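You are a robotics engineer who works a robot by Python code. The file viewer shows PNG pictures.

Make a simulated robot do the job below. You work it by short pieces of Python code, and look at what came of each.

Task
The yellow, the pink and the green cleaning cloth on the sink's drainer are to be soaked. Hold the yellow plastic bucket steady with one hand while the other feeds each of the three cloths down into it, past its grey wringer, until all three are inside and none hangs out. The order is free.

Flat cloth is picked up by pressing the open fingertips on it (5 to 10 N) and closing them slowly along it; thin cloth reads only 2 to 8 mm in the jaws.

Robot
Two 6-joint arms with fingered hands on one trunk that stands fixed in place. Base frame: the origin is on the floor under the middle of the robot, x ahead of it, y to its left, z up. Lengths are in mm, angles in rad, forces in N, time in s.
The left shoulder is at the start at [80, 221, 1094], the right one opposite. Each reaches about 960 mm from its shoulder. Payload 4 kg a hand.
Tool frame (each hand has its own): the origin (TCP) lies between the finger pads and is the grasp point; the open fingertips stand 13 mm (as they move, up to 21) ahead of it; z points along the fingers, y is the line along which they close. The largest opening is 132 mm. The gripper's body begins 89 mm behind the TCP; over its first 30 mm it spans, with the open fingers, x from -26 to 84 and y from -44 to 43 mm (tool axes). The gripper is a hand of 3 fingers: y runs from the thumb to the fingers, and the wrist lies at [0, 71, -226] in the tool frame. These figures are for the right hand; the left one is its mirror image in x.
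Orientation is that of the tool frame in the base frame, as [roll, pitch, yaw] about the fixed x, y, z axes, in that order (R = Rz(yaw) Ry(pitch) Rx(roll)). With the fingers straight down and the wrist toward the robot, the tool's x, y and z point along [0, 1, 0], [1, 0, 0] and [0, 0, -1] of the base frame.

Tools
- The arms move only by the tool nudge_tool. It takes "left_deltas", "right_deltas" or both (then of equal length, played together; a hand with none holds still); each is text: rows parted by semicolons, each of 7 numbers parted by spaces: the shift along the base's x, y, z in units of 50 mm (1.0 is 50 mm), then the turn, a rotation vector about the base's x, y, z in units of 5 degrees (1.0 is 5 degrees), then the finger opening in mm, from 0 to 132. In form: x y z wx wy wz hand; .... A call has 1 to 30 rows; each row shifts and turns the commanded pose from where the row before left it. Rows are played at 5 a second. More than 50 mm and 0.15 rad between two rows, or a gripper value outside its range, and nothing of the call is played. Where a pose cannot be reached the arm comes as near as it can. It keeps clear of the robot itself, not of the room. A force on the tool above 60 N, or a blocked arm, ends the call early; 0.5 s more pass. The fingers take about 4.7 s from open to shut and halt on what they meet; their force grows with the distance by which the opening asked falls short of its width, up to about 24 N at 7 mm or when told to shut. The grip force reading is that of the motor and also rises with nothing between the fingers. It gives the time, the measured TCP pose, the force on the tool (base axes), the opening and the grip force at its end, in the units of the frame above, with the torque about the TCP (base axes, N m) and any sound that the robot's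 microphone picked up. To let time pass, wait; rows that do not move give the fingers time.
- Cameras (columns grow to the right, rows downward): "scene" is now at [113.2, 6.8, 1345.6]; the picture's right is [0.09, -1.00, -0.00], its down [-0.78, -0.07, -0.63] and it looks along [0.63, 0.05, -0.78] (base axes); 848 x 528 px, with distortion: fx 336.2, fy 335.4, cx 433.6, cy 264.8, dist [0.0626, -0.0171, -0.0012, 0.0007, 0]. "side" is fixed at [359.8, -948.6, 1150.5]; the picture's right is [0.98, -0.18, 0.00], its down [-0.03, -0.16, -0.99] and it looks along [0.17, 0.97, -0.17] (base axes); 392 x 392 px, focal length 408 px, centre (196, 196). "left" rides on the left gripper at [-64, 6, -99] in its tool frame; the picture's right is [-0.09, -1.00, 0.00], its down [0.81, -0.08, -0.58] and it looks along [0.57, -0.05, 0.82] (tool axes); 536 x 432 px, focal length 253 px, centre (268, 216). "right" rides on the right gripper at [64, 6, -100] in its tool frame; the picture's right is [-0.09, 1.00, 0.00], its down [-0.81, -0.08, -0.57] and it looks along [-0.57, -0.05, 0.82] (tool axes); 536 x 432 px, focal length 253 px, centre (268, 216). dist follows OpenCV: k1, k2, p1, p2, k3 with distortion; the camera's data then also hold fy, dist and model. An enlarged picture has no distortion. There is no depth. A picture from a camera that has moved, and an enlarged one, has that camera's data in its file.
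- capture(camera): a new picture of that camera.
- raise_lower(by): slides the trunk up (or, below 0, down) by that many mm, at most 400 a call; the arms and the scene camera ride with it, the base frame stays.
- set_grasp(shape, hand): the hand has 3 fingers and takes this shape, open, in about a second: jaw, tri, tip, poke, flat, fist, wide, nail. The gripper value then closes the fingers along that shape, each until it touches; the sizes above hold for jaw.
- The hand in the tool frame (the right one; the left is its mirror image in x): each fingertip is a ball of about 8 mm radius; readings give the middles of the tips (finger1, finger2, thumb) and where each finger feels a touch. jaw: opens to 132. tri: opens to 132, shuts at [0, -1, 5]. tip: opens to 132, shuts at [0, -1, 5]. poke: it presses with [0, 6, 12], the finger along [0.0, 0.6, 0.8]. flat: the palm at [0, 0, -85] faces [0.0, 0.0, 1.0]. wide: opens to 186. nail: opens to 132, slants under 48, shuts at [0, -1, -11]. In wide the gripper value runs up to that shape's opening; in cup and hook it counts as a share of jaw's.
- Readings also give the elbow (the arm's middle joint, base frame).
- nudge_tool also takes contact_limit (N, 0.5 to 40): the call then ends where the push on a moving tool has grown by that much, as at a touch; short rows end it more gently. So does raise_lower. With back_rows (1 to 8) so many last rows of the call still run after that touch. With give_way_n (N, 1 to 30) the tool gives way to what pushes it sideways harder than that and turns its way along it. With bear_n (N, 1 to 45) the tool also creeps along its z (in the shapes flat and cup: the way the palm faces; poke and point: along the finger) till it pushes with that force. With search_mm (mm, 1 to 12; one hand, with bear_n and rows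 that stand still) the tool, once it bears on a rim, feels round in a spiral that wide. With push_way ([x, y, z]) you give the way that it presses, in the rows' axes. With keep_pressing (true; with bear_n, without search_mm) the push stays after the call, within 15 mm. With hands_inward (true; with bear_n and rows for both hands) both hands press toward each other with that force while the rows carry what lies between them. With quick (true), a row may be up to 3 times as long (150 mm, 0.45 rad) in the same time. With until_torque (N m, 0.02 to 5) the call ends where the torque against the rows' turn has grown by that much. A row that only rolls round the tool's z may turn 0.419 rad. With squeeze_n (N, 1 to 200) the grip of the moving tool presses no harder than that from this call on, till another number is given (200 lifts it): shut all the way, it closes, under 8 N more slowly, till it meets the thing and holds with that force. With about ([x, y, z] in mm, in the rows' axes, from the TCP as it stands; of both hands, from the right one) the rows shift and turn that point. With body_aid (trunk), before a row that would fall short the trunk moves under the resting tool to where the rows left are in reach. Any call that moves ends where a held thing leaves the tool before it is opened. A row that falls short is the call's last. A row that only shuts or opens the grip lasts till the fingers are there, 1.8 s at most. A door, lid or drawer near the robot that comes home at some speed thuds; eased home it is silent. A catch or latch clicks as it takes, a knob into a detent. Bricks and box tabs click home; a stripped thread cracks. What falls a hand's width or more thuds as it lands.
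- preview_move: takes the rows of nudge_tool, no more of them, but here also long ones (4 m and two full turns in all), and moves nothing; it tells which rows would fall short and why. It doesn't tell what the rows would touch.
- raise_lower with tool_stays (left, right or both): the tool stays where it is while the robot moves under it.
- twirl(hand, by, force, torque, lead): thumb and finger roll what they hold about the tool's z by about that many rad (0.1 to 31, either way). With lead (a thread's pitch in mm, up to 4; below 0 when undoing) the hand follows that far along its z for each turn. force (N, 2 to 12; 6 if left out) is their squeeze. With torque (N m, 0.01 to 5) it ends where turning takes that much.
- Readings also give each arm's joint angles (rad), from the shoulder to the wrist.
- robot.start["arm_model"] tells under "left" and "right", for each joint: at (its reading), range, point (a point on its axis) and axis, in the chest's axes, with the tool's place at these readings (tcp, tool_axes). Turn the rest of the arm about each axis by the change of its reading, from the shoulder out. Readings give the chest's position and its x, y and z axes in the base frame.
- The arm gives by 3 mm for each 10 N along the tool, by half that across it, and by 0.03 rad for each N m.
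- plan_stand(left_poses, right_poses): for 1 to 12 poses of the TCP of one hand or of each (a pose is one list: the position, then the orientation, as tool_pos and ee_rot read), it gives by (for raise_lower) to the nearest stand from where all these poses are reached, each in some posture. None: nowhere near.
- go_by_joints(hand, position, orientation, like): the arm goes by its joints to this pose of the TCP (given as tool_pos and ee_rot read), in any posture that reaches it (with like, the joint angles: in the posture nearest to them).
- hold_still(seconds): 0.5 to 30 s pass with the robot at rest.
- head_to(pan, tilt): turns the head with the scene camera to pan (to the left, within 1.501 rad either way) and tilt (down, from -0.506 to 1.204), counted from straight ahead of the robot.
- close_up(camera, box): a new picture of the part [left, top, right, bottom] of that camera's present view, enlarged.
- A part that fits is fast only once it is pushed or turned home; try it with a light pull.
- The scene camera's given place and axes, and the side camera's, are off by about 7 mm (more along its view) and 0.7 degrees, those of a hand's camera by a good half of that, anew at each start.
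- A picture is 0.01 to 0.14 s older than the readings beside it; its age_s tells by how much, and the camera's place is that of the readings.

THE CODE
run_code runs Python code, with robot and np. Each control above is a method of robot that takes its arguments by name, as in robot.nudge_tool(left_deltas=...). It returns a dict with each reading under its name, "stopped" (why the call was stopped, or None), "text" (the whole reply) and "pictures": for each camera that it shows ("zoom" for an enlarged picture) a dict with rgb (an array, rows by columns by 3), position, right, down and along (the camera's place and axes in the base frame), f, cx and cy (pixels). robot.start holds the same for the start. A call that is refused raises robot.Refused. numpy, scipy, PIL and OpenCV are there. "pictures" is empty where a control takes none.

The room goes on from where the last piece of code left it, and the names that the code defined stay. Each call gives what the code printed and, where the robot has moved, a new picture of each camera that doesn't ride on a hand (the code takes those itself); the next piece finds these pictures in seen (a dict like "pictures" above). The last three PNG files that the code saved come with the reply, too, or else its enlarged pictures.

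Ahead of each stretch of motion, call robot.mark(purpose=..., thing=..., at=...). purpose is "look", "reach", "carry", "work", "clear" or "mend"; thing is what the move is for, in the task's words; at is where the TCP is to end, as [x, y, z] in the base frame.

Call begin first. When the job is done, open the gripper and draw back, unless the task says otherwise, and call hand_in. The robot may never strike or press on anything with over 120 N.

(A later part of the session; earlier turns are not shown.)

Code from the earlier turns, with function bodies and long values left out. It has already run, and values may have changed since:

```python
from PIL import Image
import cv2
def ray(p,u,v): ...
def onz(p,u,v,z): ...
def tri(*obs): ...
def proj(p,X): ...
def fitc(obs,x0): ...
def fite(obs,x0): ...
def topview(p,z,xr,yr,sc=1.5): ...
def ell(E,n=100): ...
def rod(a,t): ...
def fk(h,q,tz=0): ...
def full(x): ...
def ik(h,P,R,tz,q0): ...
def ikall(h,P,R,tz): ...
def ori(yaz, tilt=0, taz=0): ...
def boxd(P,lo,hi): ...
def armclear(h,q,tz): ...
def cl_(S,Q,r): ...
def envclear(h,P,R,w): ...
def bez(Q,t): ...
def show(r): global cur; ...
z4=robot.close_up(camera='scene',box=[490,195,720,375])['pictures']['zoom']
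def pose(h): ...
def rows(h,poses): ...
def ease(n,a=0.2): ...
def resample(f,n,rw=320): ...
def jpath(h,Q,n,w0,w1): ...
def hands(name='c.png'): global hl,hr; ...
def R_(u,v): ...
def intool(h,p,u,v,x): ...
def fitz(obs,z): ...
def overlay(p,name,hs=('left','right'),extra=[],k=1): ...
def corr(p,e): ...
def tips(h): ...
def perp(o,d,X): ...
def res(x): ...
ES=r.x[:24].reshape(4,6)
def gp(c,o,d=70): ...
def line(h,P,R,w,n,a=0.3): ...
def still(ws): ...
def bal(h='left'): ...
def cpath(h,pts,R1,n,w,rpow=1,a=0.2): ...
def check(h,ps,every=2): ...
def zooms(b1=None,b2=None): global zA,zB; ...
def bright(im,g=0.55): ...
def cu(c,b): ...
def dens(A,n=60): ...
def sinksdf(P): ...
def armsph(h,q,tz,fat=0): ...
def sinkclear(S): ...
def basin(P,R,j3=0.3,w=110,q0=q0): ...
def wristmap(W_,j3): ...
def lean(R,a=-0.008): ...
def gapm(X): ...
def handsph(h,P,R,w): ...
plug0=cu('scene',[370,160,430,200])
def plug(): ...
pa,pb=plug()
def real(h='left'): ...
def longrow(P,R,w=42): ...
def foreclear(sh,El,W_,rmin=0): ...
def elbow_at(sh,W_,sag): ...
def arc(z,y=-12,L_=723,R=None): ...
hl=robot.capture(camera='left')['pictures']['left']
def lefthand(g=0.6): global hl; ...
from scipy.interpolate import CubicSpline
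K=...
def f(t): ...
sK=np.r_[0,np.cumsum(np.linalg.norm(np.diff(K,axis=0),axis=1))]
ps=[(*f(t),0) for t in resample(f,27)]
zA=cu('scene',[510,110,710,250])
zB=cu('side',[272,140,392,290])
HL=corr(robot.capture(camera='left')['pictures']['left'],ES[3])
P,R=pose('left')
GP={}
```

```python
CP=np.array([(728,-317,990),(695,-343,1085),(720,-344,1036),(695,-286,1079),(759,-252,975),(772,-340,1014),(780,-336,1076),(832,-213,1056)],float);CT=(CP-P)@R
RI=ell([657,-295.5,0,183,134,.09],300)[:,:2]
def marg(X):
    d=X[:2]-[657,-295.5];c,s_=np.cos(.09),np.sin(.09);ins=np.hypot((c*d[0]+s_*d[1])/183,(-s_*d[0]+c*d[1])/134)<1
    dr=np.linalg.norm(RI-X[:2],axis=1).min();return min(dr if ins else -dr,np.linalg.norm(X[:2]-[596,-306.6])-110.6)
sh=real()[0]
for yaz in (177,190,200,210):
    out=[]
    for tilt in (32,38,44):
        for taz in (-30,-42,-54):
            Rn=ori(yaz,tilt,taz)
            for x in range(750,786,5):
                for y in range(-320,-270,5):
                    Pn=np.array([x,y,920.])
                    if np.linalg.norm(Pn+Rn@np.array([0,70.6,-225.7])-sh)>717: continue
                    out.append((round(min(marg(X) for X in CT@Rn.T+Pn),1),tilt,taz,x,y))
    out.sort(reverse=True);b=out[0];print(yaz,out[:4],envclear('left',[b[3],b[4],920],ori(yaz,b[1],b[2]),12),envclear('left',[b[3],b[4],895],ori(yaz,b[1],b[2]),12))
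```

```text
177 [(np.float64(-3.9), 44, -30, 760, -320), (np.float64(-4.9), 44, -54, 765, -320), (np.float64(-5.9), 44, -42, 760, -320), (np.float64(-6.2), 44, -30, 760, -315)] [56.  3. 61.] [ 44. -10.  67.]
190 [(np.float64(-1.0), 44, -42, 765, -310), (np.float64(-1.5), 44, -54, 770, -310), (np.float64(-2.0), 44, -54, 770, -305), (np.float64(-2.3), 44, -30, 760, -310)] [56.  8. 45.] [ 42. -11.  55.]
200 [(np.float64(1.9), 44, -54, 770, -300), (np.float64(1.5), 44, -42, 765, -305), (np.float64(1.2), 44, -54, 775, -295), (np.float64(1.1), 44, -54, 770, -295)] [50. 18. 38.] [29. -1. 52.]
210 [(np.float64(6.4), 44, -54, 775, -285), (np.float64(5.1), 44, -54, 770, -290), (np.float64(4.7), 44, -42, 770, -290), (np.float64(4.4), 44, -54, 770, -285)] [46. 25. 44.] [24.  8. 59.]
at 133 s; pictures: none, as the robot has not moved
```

```python
for Pn in ([776,-266,885],[776,-262,878],[778,-266,890]):
    for o_ in ((205,42,-54),(195,40,-55),(185,38,-56)):
        Rn=ori(*o_);print(Pn,o_,np.linalg.norm(Pn+Rn@np.array([0,70.6,-225.7])-sh).round(1),envclear('left',Pn,Rn,12),envclear('left',Pn,Rn,40))
R5=ori(205,42,-54)
ps=cpath('left',[(766,-285,1030),(772,-284,922)],R5,12,0,0.75)
check('left',ps,2)
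robot.mark(purpose='work',thing='feed the yellow cleaning cloth down into the bucket past its wringer',at=[776,-266,880])
show(robot.nudge_tool(left_deltas=rows('left',ps)))
hands();zooms([470,140,730,340],[262,180,392,320])
```

```text
[776, -266, 885] (205, 42, -54) 711.1 [11. 13. 69.] [11.  6. 67.]
[776, -266, 885] (195, 40, -55) 709.9 [17. 16. 61.] [16.  9. 58.]
[776, -266, 885] (185, 38, -56) 709.5 [24. 15. 54.] [19.  8. 49.]
[776, -262, 878] (205, 42, -54) 711.2 [ 4. 15. 76.] [ 4.  9. 74.]
[776, -262, 878] (195, 40, -55) 710.1 [10. 14. 68.] [10.  8. 65.]
[776, -262, 878] (185, 38, -56) 709.8 [18. 14. 60.] [15.  8. 56.]
[778, -266, 890] (205, 42, -54) 711.0 [16. 15. 64.] [15.  9. 63.]
[778, -266, 890] (195, 40, -55) 709.8 [22. 18. 56.] [17. 12. 53.]
[778, -266, 890] (185, 38, -56) 709.4 [29. 19. 49.] [19. 12. 45.]
0 [ 762. -283. 1097.] [-0.65  1.1   0.    0.93 -0.36 -0.92 -2.3 ] 0.0 arm 192 188 hand [203. 173.  89.]
2 [ 763. -283. 1076.] [-0.65  1.07  0.    0.91 -0.41 -0.92 -2.15] 0.0 arm 184 208 hand [184. 154.  74.]
4 [ 765. -284. 1041.] [-0.65  1.04  0.    0.88 -0.48 -0.89 -1.97] 0.0 arm 172 243 hand [152. 121.  53.]
6 [ 768. -284. 1001.] [-0.65  1.01  0.    0.81 -0.55 -0.85 -1.8 ] 0.0 arm 164 281 hand [118.  87.  38.]
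8 [ 770. -284.  962.] [-0.66  1.    0.    0.71 -0.62 -0.79 -1.63] 0.0 arm 150 320 hand [85. 56. 34.]
10 [ 772. -284.  928.] [-0.66  1.02  0.    0.59 -0.7  -0.73 -1.47] 0.0 arm 142 352 hand [57. 31. 41.]
11 [ 772. -284.  922.] [-0.66  1.02  0.    0.56 -0.72 -0.72 -1.43] 0.0 arm 141 358 hand [51. 27. 43.]
left 12 rows, max step [19.69  0.06]
stopped None t 136.2 chest [4.9, -2.3, 1279.2]
left [772.2, -283.3, 922.1] [-2.967, -0.718, -1.202] F [0.3, -0.2, 0.2] w 11.7 g 23.7 q [-0.656, 0.998, 0.0, 0.606, -0.71, -0.733, -1.45]
right [524.8, -384.8, 886.5] [-2.833, -0.063, -0.755] F [-0.2, 0.6, 0.6] w 22.6 g 12.5 q [0.641, 0.222, 0.0, 1.943, -2.124, 1.763, -1.065]
right_touch [[12.6, 12.7, 6.1], [-11.4, 12.0, 5.6], [0.9, -13.7, 4.1]]
left joints allow a turn about the tool's z of [0.698, -0.349]
at 136 s; pictures: scene, side, c.png, a.png, b.png
```

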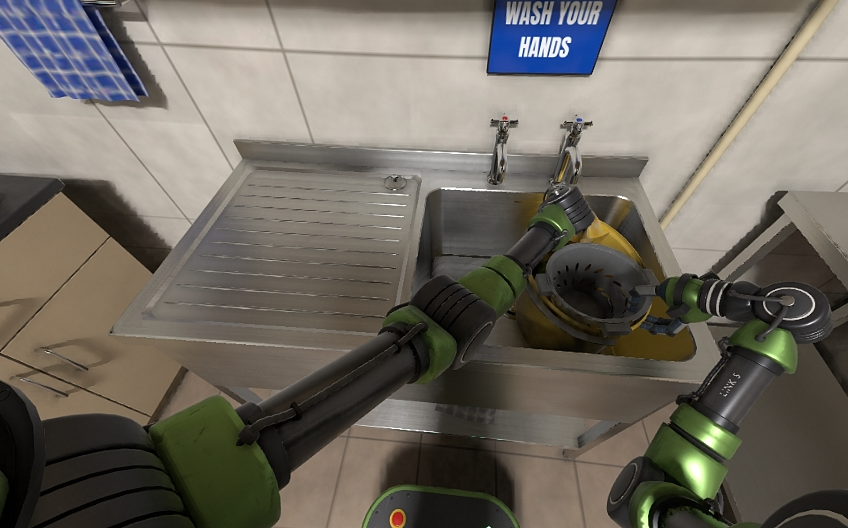

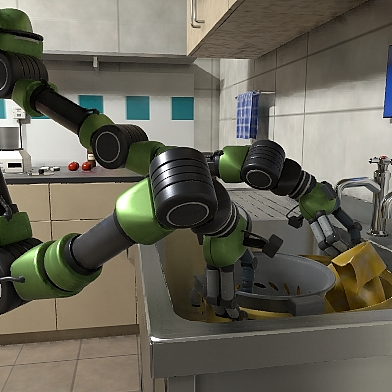

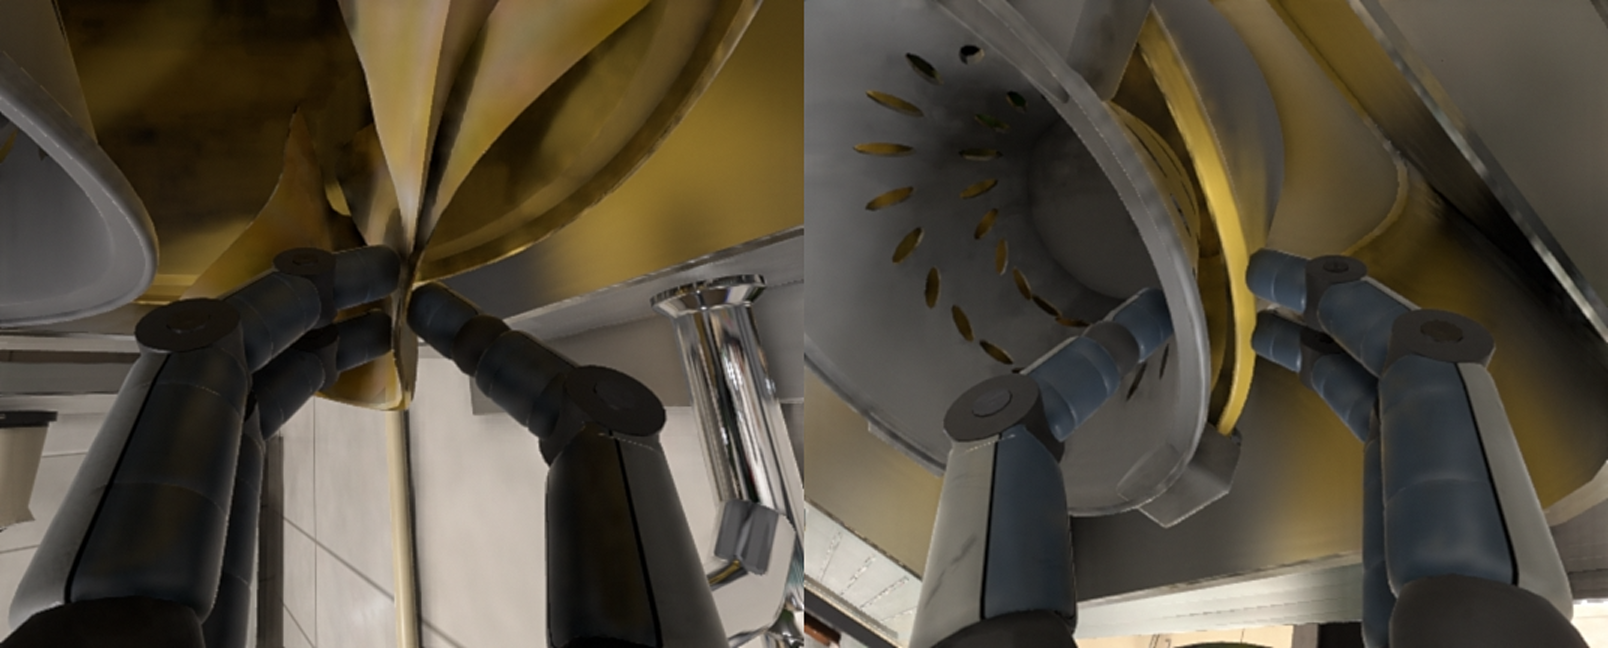

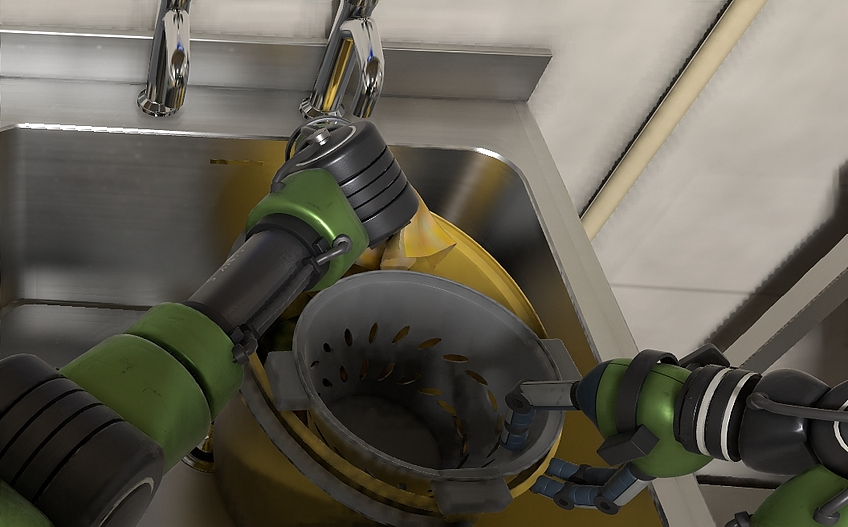

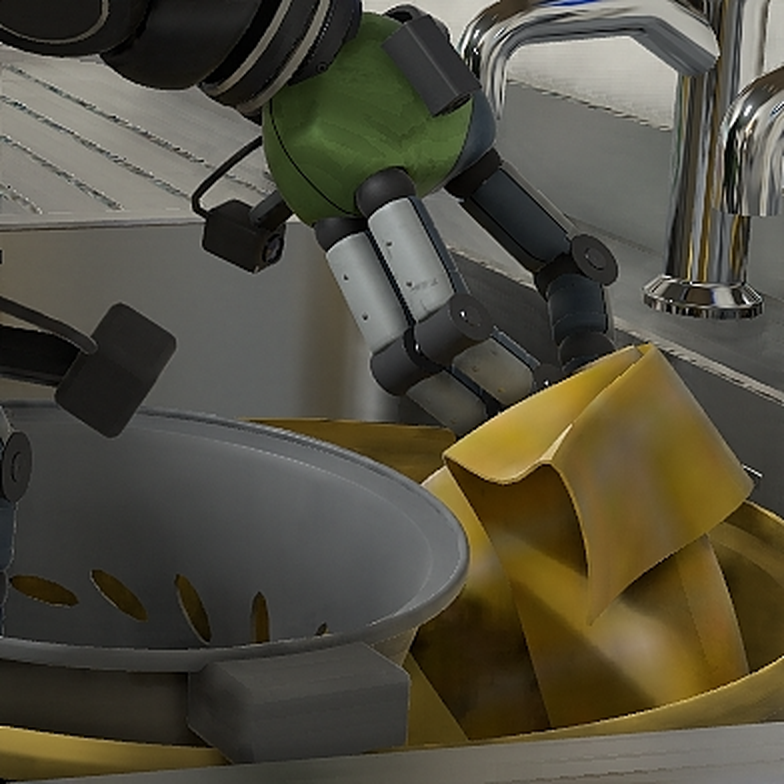

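```python
R6=ori(195,39,-55);P6=np.array([776,-268,882.]);print(envclear('left',P6,R6,40))
show(robot.nudge_tool(left_deltas=rows('left',line('left',P6,R6,0,6))))
zooms([470,140,730,340],[242,180,392,330]);Image.open('b.png').save('d.png')
if not cur['stopped']:
    robot.mark(purpose='clear',thing='yellow cleaning cloth',at=cur['left_tool_pos'])
    show(robot.nudge_tool(left_deltas=still([42,42,42])))
z=cu('side',[242,180,392,330]);Image.fromarray(np.hstack([np.array(Image.open('d.png')),cv2.resize(z['rgb'],(784,784))])).save('b.png')
z=cu('scene',[470,160,730,360]);Image.fromarray(z['rgb']).save('c.png')
lefthand(0.55)
```

```text
[16.  7. 58.]
left 6 rows, max step [9.32 0.04]
stopped None t 138.8 chest [4.9, -2.2, 1279.2]
left [775.6, -270.6, 882.3] [-2.873, -0.636, -1.39] F [0.2, 0.1, 0.1] w 11.6 g 23.8 q [-0.628, 1.009, 0.0, 0.475, -0.759, -0.555, -1.531]
right [524.8, -384.8, 886.6] [-2.833, -0.063, -0.755] F [-0.3, 0.9, 0.6] w 22.6 g 11.4 q [0.641, 0.222, 0.0, 1.943, -2.124, 1.763, -1.065]
right_touch [[11.8, 13.3, 6.1], [-11.1, 11.3, 6.0], [0.6, -14.2, 3.7]]
left joints allow a turn about the tool's z of [0.349, -0.175]
stopped None t 140.2 chest [4.9, -2.2, 1279.2]
left [775.4, -270.5, 881.9] [-2.874, -0.633, -1.39] F [-0.3, -0.9, -1.0] w 42.2 g 0.1 q [-0.628, 1.007, 0.0, 0.475, -0.759, -0.555, -1.532]
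right [524.8, -384.8, 886.5] [-2.833, -0.063, -0.755] F [-0.9, 1.3, 0.6] w 22.6 g 11.7 q [0.641, 0.222, 0.0, 1.943, -2.124, 1.763, -1.065]
left_mean force [0.12, -0.13, 0.05]
right_mean force [-0.43, 0.25, 0.27]
right_touch [[11.9, 12.6, 5.5], [-11.3, 12.4, 5.2], [1.2, -14.3, 4.6]]
left joints allow a turn about the tool's z of [0.349, -0.175]
at 140 s; pictures: scene, side, b.png, c.png, a.png
```

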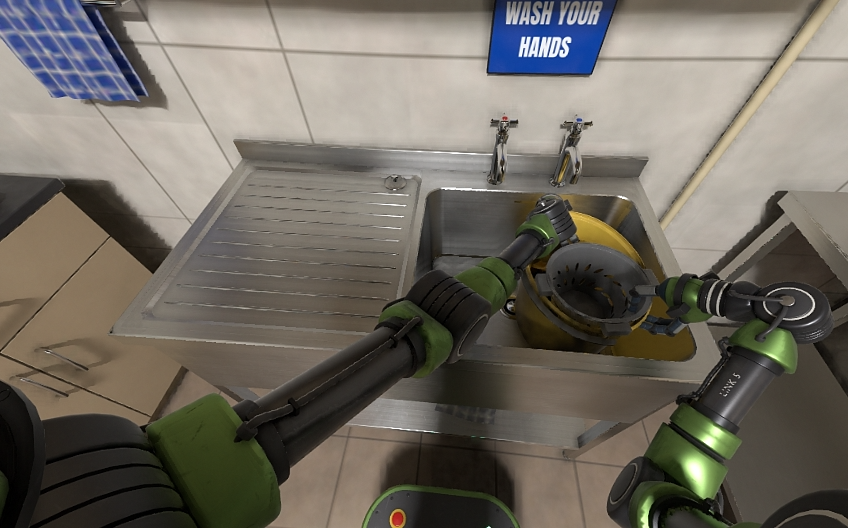

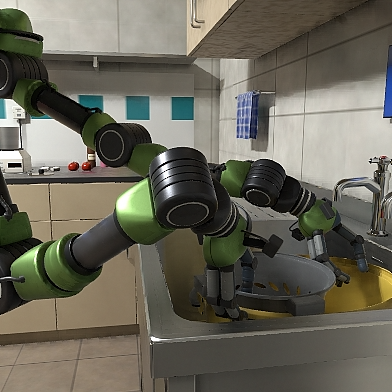

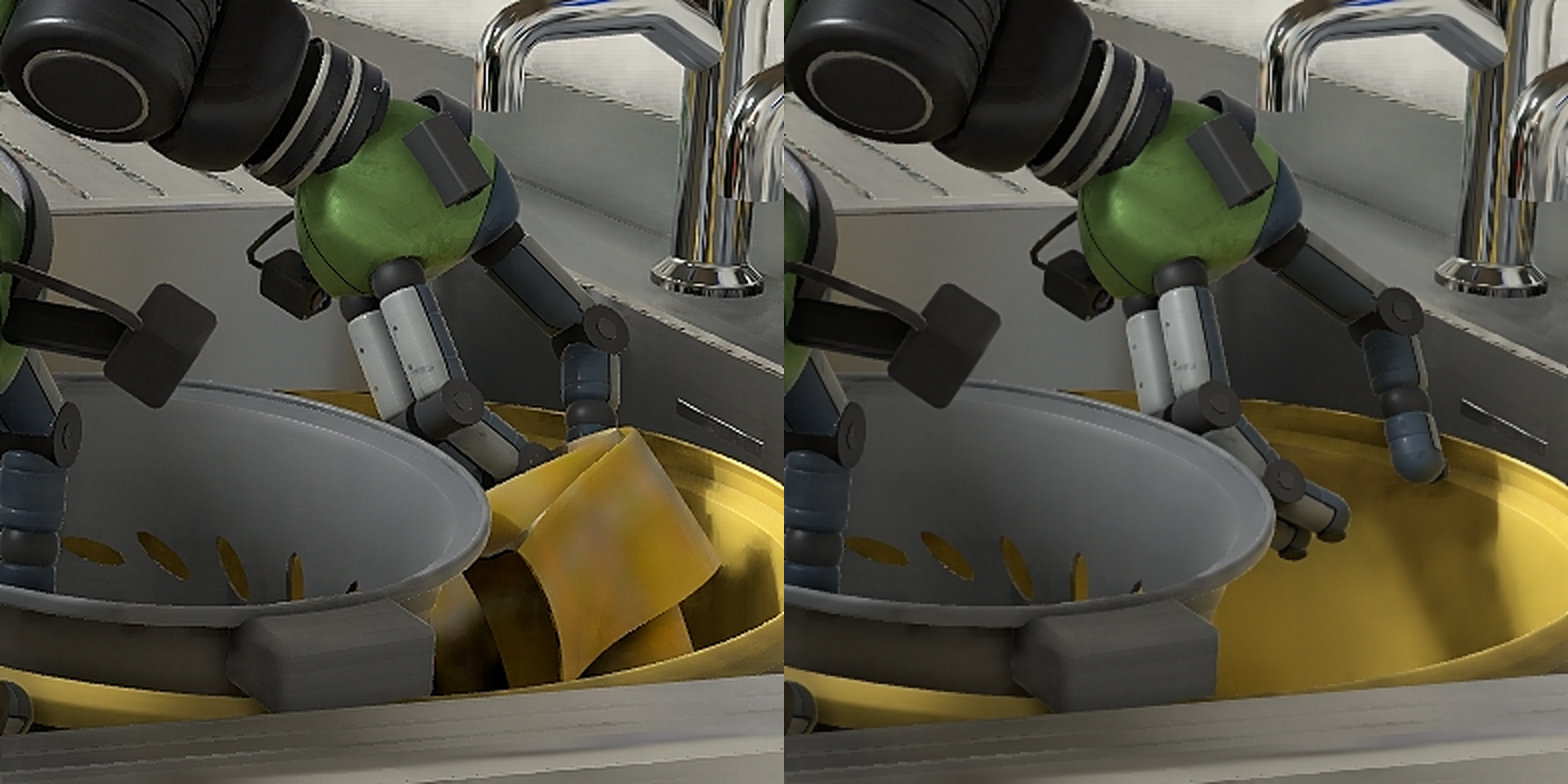

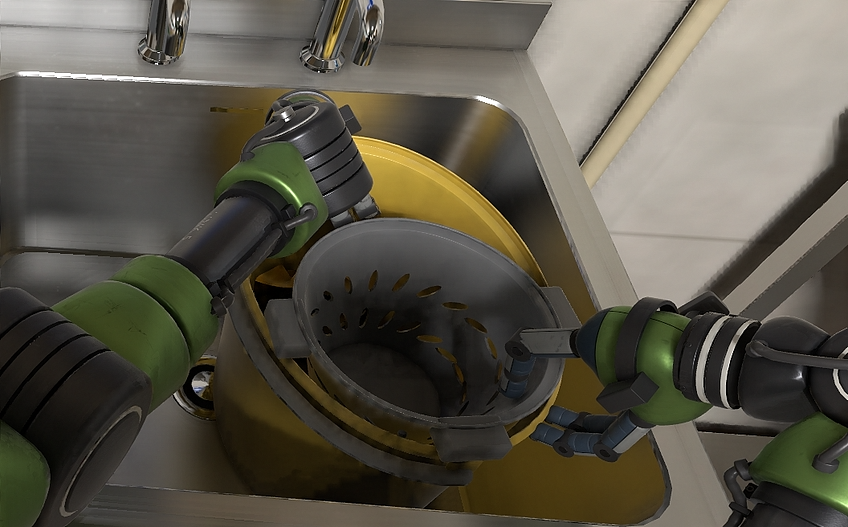

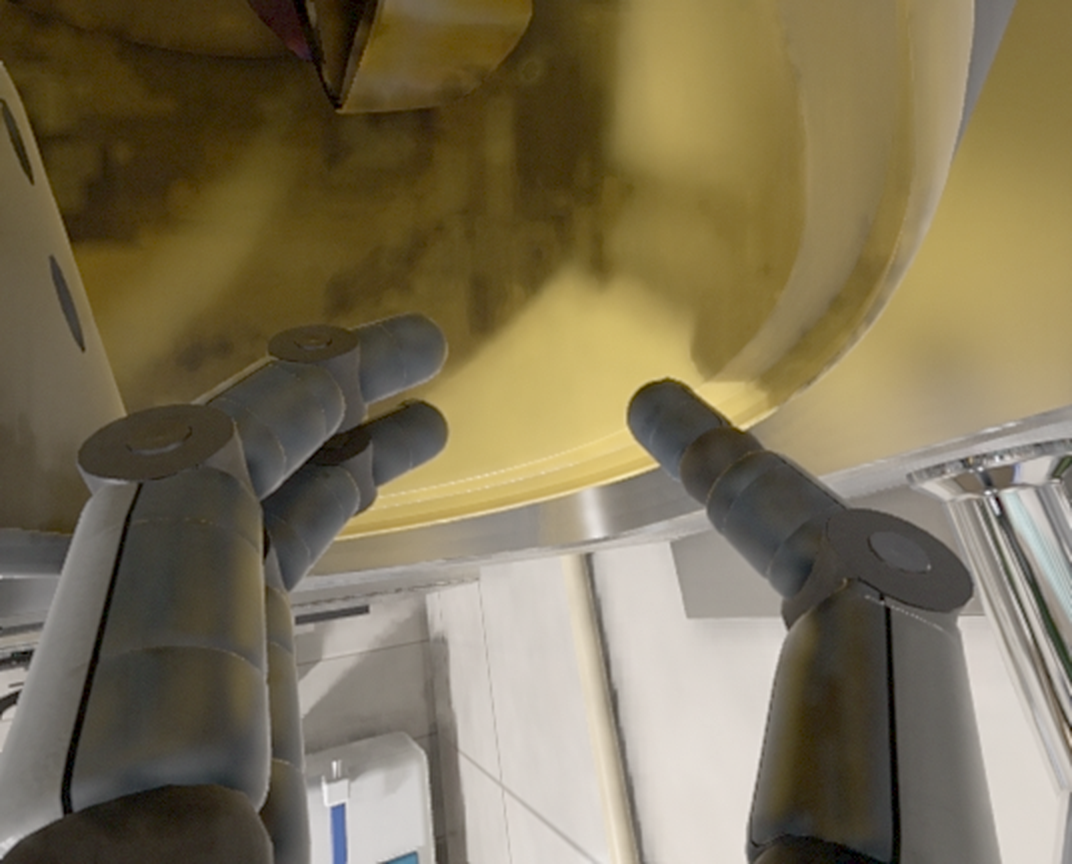

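```python
ps=cpath('left',[(770,-262,985),(730,-240,1045)],ori(188,16,-45),9,42,1.6)
ps=[(P,R,42 if i<5 else 75) for i,(P,R,w) in enumerate(ps)]
check('left',ps,1)
c=np.array([envclear('left',P,R,w) for P,R,w in ps]).min(0);assert c[1]>4 and c[2]>18
robot.mark(purpose='clear',thing='yellow plastic bucket',at=[600,50,1080])
show(robot.nudge_tool(left_deltas=rows('left',ps)))
lefthand(0.55)
z=cu('left',[130,0,400,200]);Image.fromarray(bright(z['rgb'],0.5)).resize((1072,864),Image.LANCZOS).save('b.png')
z=cu('scene',[490,195,720,375]);Image.fromarray(bright(z['rgb'],0.8)).save('c.png')
```

```text
0 [ 775. -270.  891.] [-0.63  1.02  0.    0.48 -0.73 -0.57 -1.56] 0.0 arm 131 386 hand [20.  7. 51.]
1 [ 773. -267.  914.] [-0.63  0.99  0.    0.62 -0.63 -0.66 -1.7 ] 0.0 arm 133 362 hand [34. 16. 40.]
2 [ 769. -264.  938.] [-0.63  0.98  0.    0.71 -0.57 -0.76 -1.81] 0.0 arm 141 334 hand [54. 29. 31.]
3 [ 764. -261.  962.] [-0.64  0.99  0.    0.77 -0.52 -0.85 -1.91] 0.0 arm 154 304 hand [76. 43. 28.]
4 [ 758. -256.  986.] [-0.64  1.02  0.    0.81 -0.5  -0.95 -2.  ] 0.0 arm 166 274 hand [99. 60. 33.]
5 [ 750. -251. 1008.] [-0.65  1.05  0.    0.84 -0.48 -1.04 -2.09] 0.0 arm 177 245 hand [119.  71.  31.]
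6 [ 741. -246. 1026.] [-0.66  1.09  0.    0.84 -0.48 -1.12 -2.17] 0.0 arm 189 221 hand [137.  90.  45.]
7 [ 733. -242. 1040.] [-0.67  1.12  0.    0.83 -0.49 -1.19 -2.23] 0.0 arm 201 201 hand [148. 105.  57.]
8 [ 730. -240. 1045.] [-0.67  1.13  0.    0.83 -0.49 -1.21 -2.25] 0.0 arm 205 194 hand [152. 111.  62.]
left 9 rows, max step [24.73  0.08]
stopped None t 143.3 chest [4.9, -2.4, 1279.2]
left [732.1, -238.2, 1044.5] [-2.969, -0.219, -1.459] F [-0.8, -0.8, -0.5] w 75.3 g 0.1 q [-0.67, 1.119, 0.0, 0.862, -0.489, -1.223, -2.271]
right [524.8, -384.8, 886.5] [-2.833, -0.063, -0.755] F [-1.0, 1.2, -0.3] w 22.6 g 12.0 q [0.641, 0.222, 0.0, 1.943, -2.124, 1.763, -1.065]
right_touch [[11.5, 13.5, 5.9], [-10.9, 11.6, 6.7], [0.6, -14.2, 3.7]]
left joints allow a turn about the tool's z of [0.524, -0.524]
at 143 s; pictures: scene, side, a.png, b.png, c.png
```

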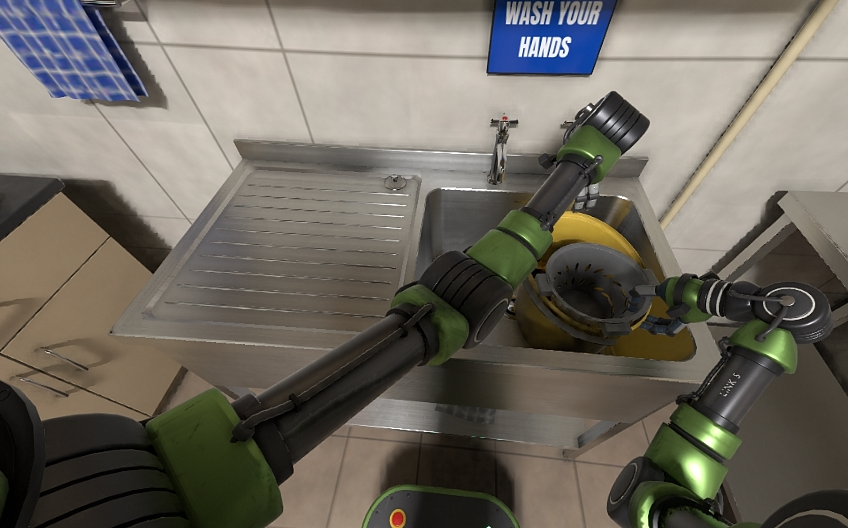

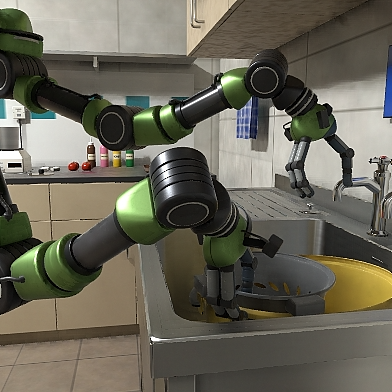

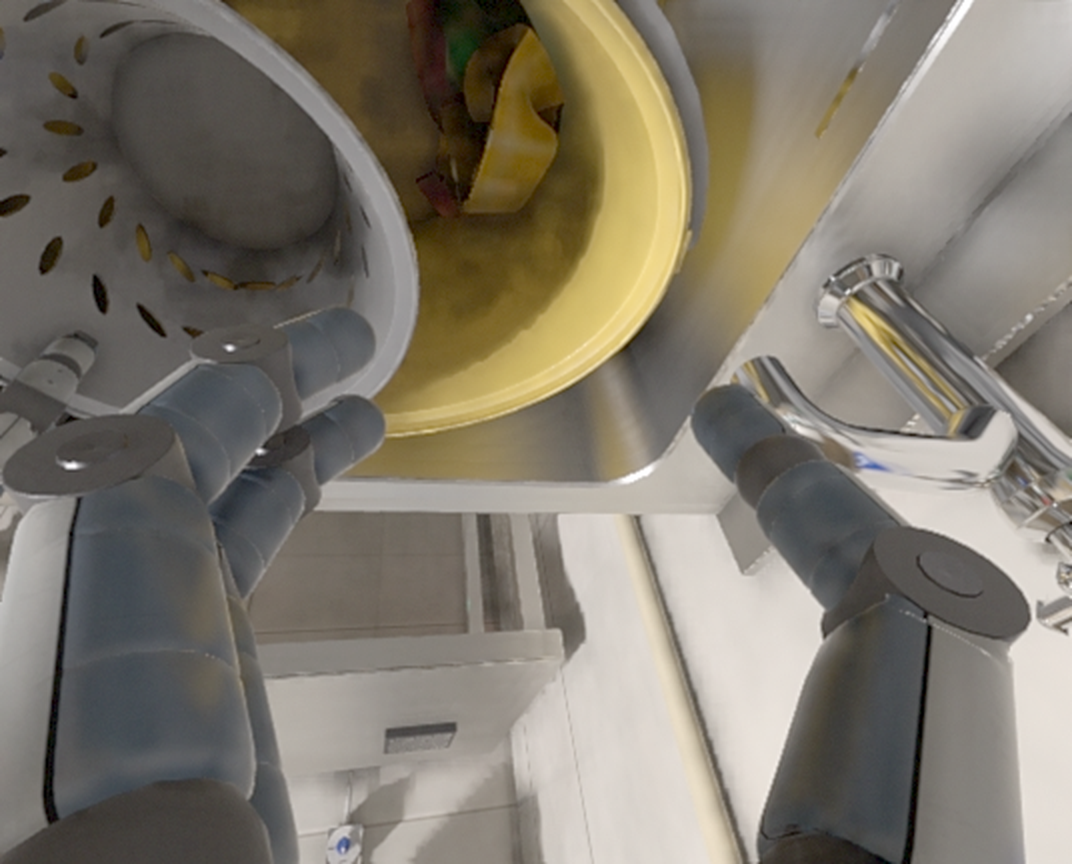

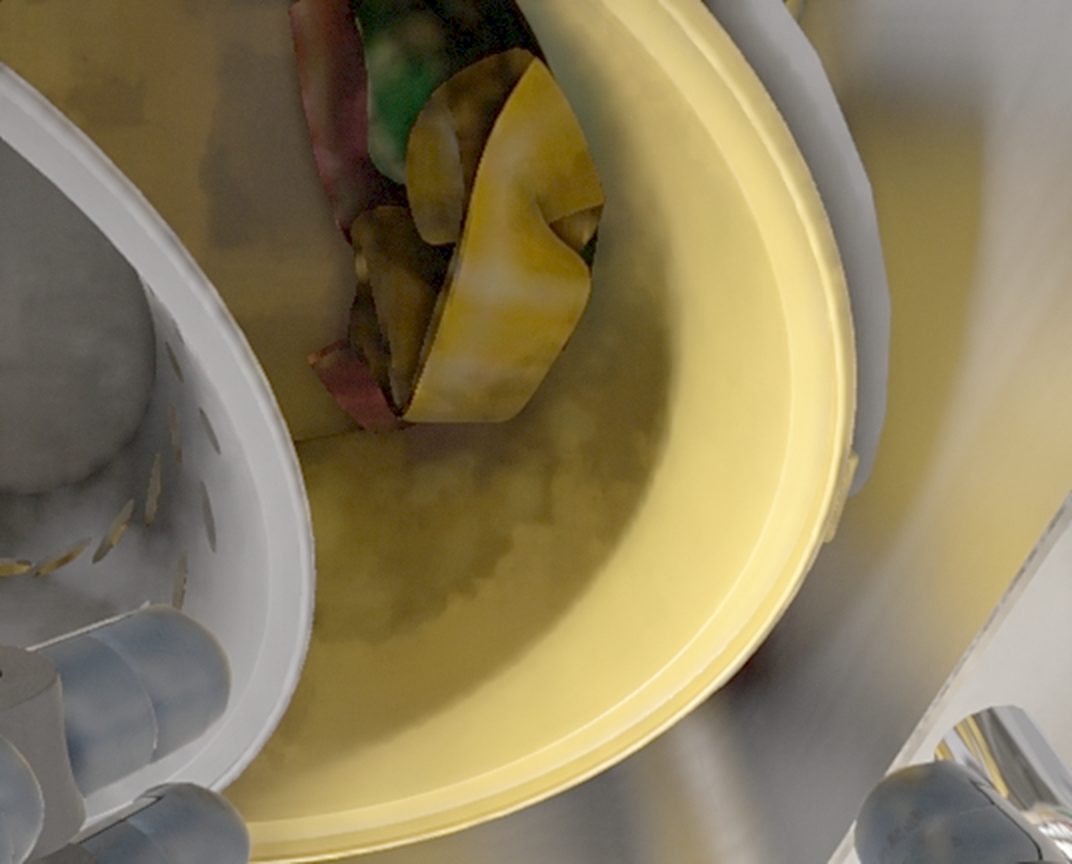

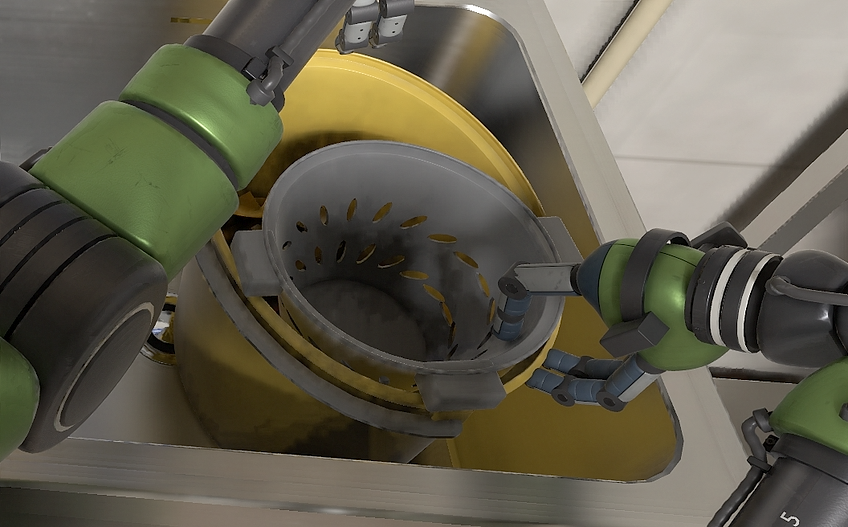

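```python
PR1=np.array([490,-440,1020.]);RR1=ori(227,32,5)
PL1=np.array([600,130,1060.]);RL1=ori(200,20,-20)
def plan():
    P0,R0=pose('right')
    pr=cpath('right',[P0-R0[:,2]*70,PR1],RR1,14,60,1.8);pr=[(P,R,60 if i<5 else 110) for i,(P,R,w) in enumerate(pr)]
    return cpath('left',[(660,-120,1070),PL1],RL1,14,132),pr
pl,pr=plan();check('left',pl,6);check('right',pr,4)
t=robot.preview_move(left_deltas=rows('left',pl),right_deltas=rows('right',pr))['text'];print(t)
assert 'every row is in reach' in t
robot.mark(purpose='clear',thing='yellow plastic bucket',at=PR1.tolist())
show(robot.nudge_tool(right_deltas=still([60])))
assert cur['right_width']>52
pl,pr=plan()
show(robot.nudge_tool(left_deltas=rows('left',pl),right_deltas=rows('right',pr)))
z=cu('scene',[490,195,720,375]);Image.fromarray(bright(np.vstack([z4['rgb'],z['rgb']]),0.75)).save('a.png')
pz=cu('scene',[370,160,430,200]);ps_=cu('side',[280,190,335,225])
Image.fromarray(np.vstack([plug0['rgb'],pz['rgb']])).save('b.png')
hands()
```

```text
0 [ 727. -230. 1046.] [-0.67  1.1   0.    0.9  -0.49 -1.24 -2.28] 0.0 arm 194 195 hand [146. 107.  55.]
6 [ 653.  -59. 1062.] [-0.54  0.71  0.    1.75 -0.48 -1.61 -2.5 ] 0.0 arm 83 222 hand [164. 161. 121.]
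12 [ 602.  121. 1060.] [-0.25  0.49  0.    2.18 -0.35 -1.72 -2.69] 0.0 arm 67 266 hand [287. 301. 277.]
13 [ 600.  130. 1060.] [-0.23  0.48  0.    2.2  -0.33 -1.72 -2.7 ] 0.0 arm 67 269 hand [295. 309. 286.]
0 [ 524. -385.  890.] [ 0.64  0.23  0.    1.94 -2.12  1.77 -1.06] 0.0 arm 85 425 hand [ 12.  25. 287.]
4 [ 512. -397.  934.] [ 0.69  0.26  0.    2.03 -2.08  1.82 -1.  ] 0.0 arm 99 404 hand [ 39.  28. 296.]
8 [ 500. -417.  980.] [ 0.76  0.28  0.    2.14 -2.01  1.84 -1.  ] 0.0 arm 119 400 hand [ 96.  80. 294.]
12 [ 491. -438. 1017.] [ 0.84  0.29  0.    2.21 -1.94  1.81 -1.04] 0.0 arm 136 407 hand [135. 118. 314.]
13 [ 490. -440. 1020.] [ 0.84  0.29  0.    2.22 -1.94  1.81 -1.04] 0.0 arm 138 408 hand [137. 121. 315.]
left 14 rows, max step [33.32  0.03]
right 14 rows, max step [12.89  0.04]
every row is in reach
left fingertips at the last pose, as now bent (base frame): [[557.0, 123.0, 1039.0], [564.0, 101.0, 1045.0], [642.0, 145.0, 1068.0]]
right fingertips at the last pose, as now bent (base frame): [[490.0, -461.0, 1013.0], [475.0, -445.0, 1004.0], [504.0, -426.0, 1024.0]]
stopped None t 145.6 chest [5.0, -2.4, 1279.2]
left [732.1, -238.7, 1044.4] [-2.969, -0.221, -1.459] F [0.3, 0.1, 0.0] w 75.3 g 0.1 q [-0.67, 1.119, 0.0, 0.862, -0.489, -1.222, -2.269]
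right [526.1, -385.3, 886.0] [-2.831, -0.063, -0.755] F [-0.7, -0.1, -0.7] w 59.3 g 0.0 q [0.639, 0.222, 0.0, 1.943, -2.124, 1.759, -1.065]
left_mean force [0.05, 0.03, 0.03]
right_mean force [-0.15, 0.23, 0.38]
right joints allow a turn about the tool's z of [1.222, -0.349]
left 14 rows, max step [33.36  0.03]
right 14 rows, max step [12.91  0.04]
stopped None t 148.9 chest [3.0, -0.5, 1278.9]
left [598.4, 129.2, 1059.3] [-2.871, -0.222, -1.253] F [0.1, 0.2, 0.6] w 131.3 g 0.0 q [-0.23, 0.475, 0.0, 2.21, -0.332, -1.73, -2.698]
right [489.5, -439.2, 1020.0] [-2.709, -0.366, -0.829] F [-0.3, 0.5, 0.0] w 110.5 g 0.0 q [0.845, 0.284, 0.0, 2.232, -1.934, 1.813, -1.038]
left joints allow a turn about the tool's z of [0.349, -0.698]
right joints allow a turn about the tool's z of [1.396, -0.349]
at 149 s; pictures: scene, side, a.png, b.png, c.png
```

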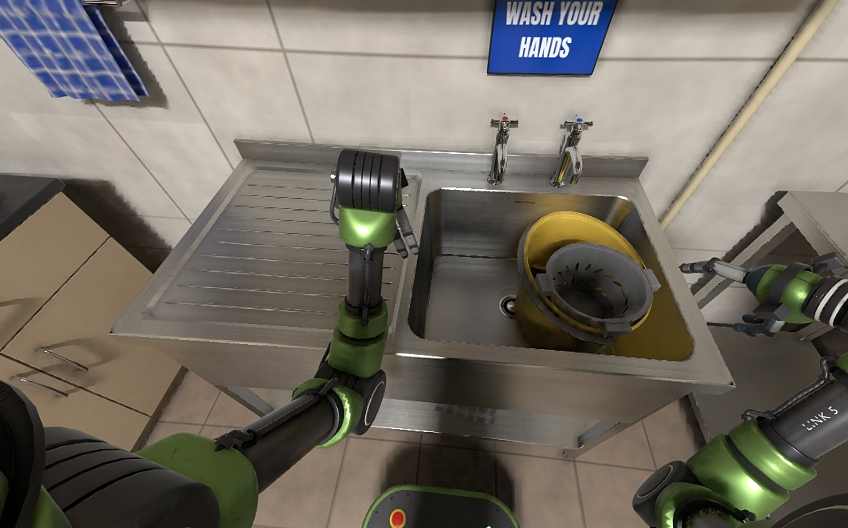

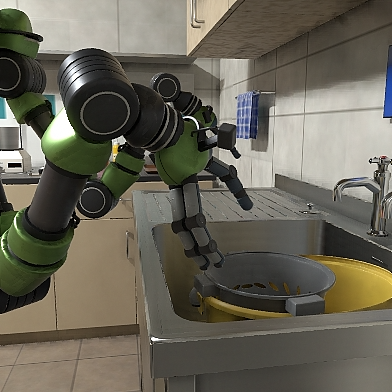

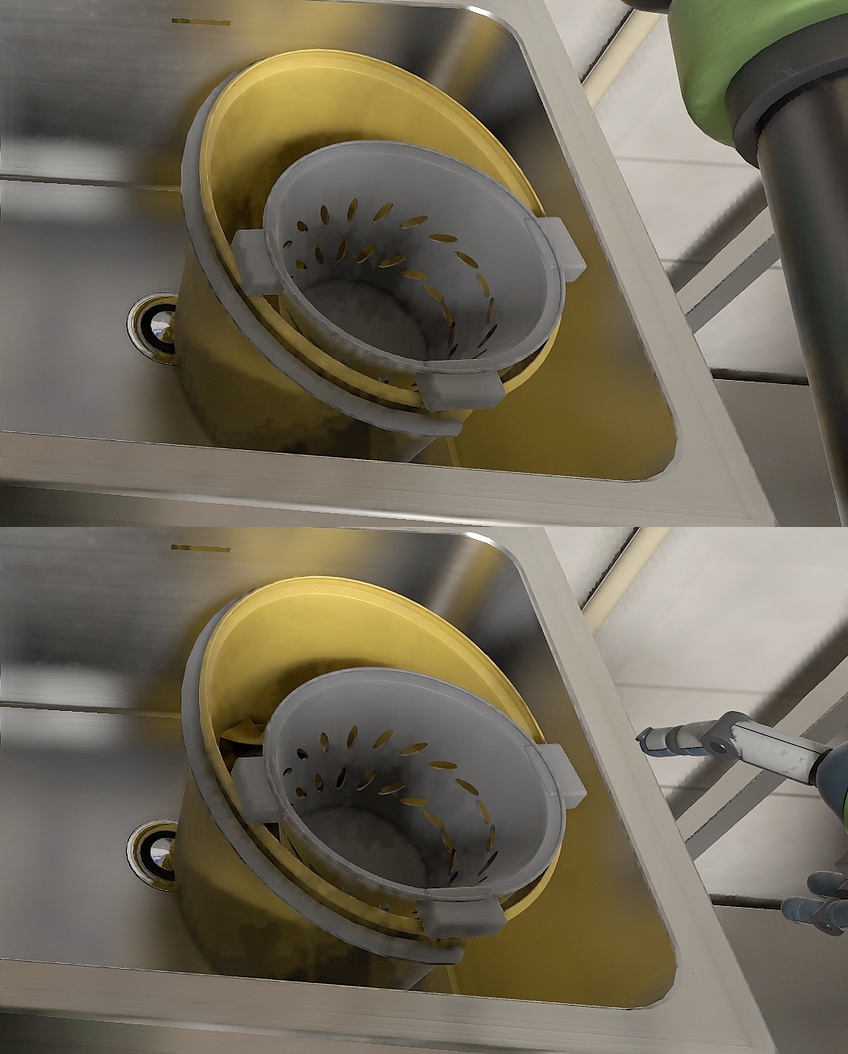

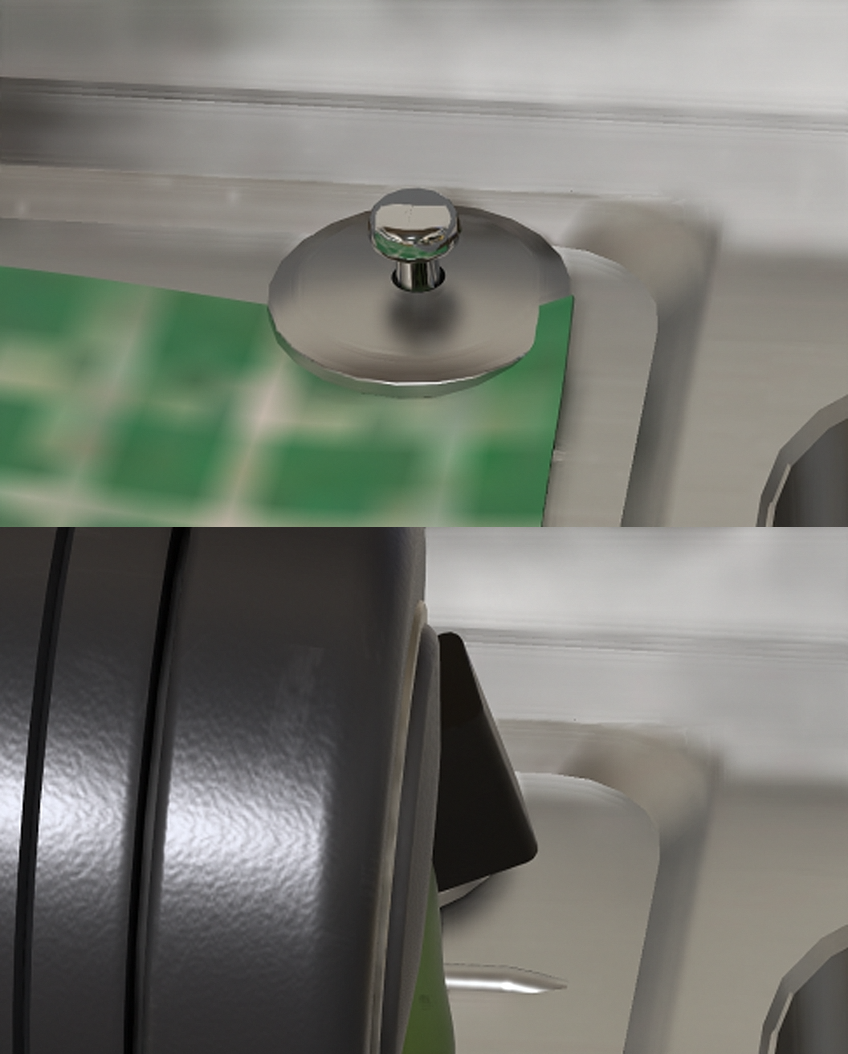

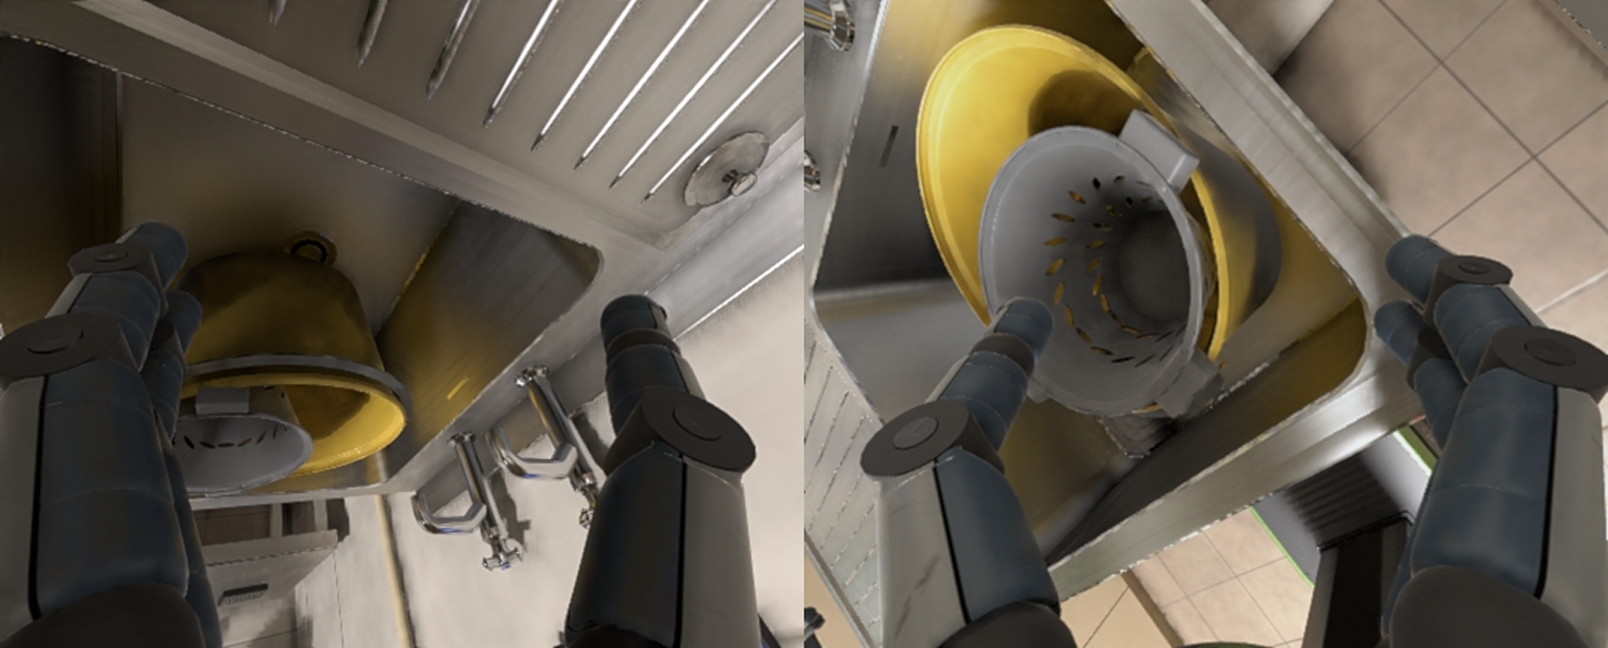

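```python
X=onz(corr(hl,ES[3]),743/1.5,185/1.5,916);print(X,np.linalg.norm(X[:2]-[915.8,190.2]))
print(tri((corr(hl,ES[3]),743/1.5,185/1.5),(pa,541/2,482/2)))
```

```text
[931.07 206.5  916.  ] 22.3322143592927
(array([919.4, 206.4, 919.6]), [2.7, 2.7])
at 149 s; pictures: none, as the robot has not moved
```

Request:
hand_in()

```text
Handed in.
```

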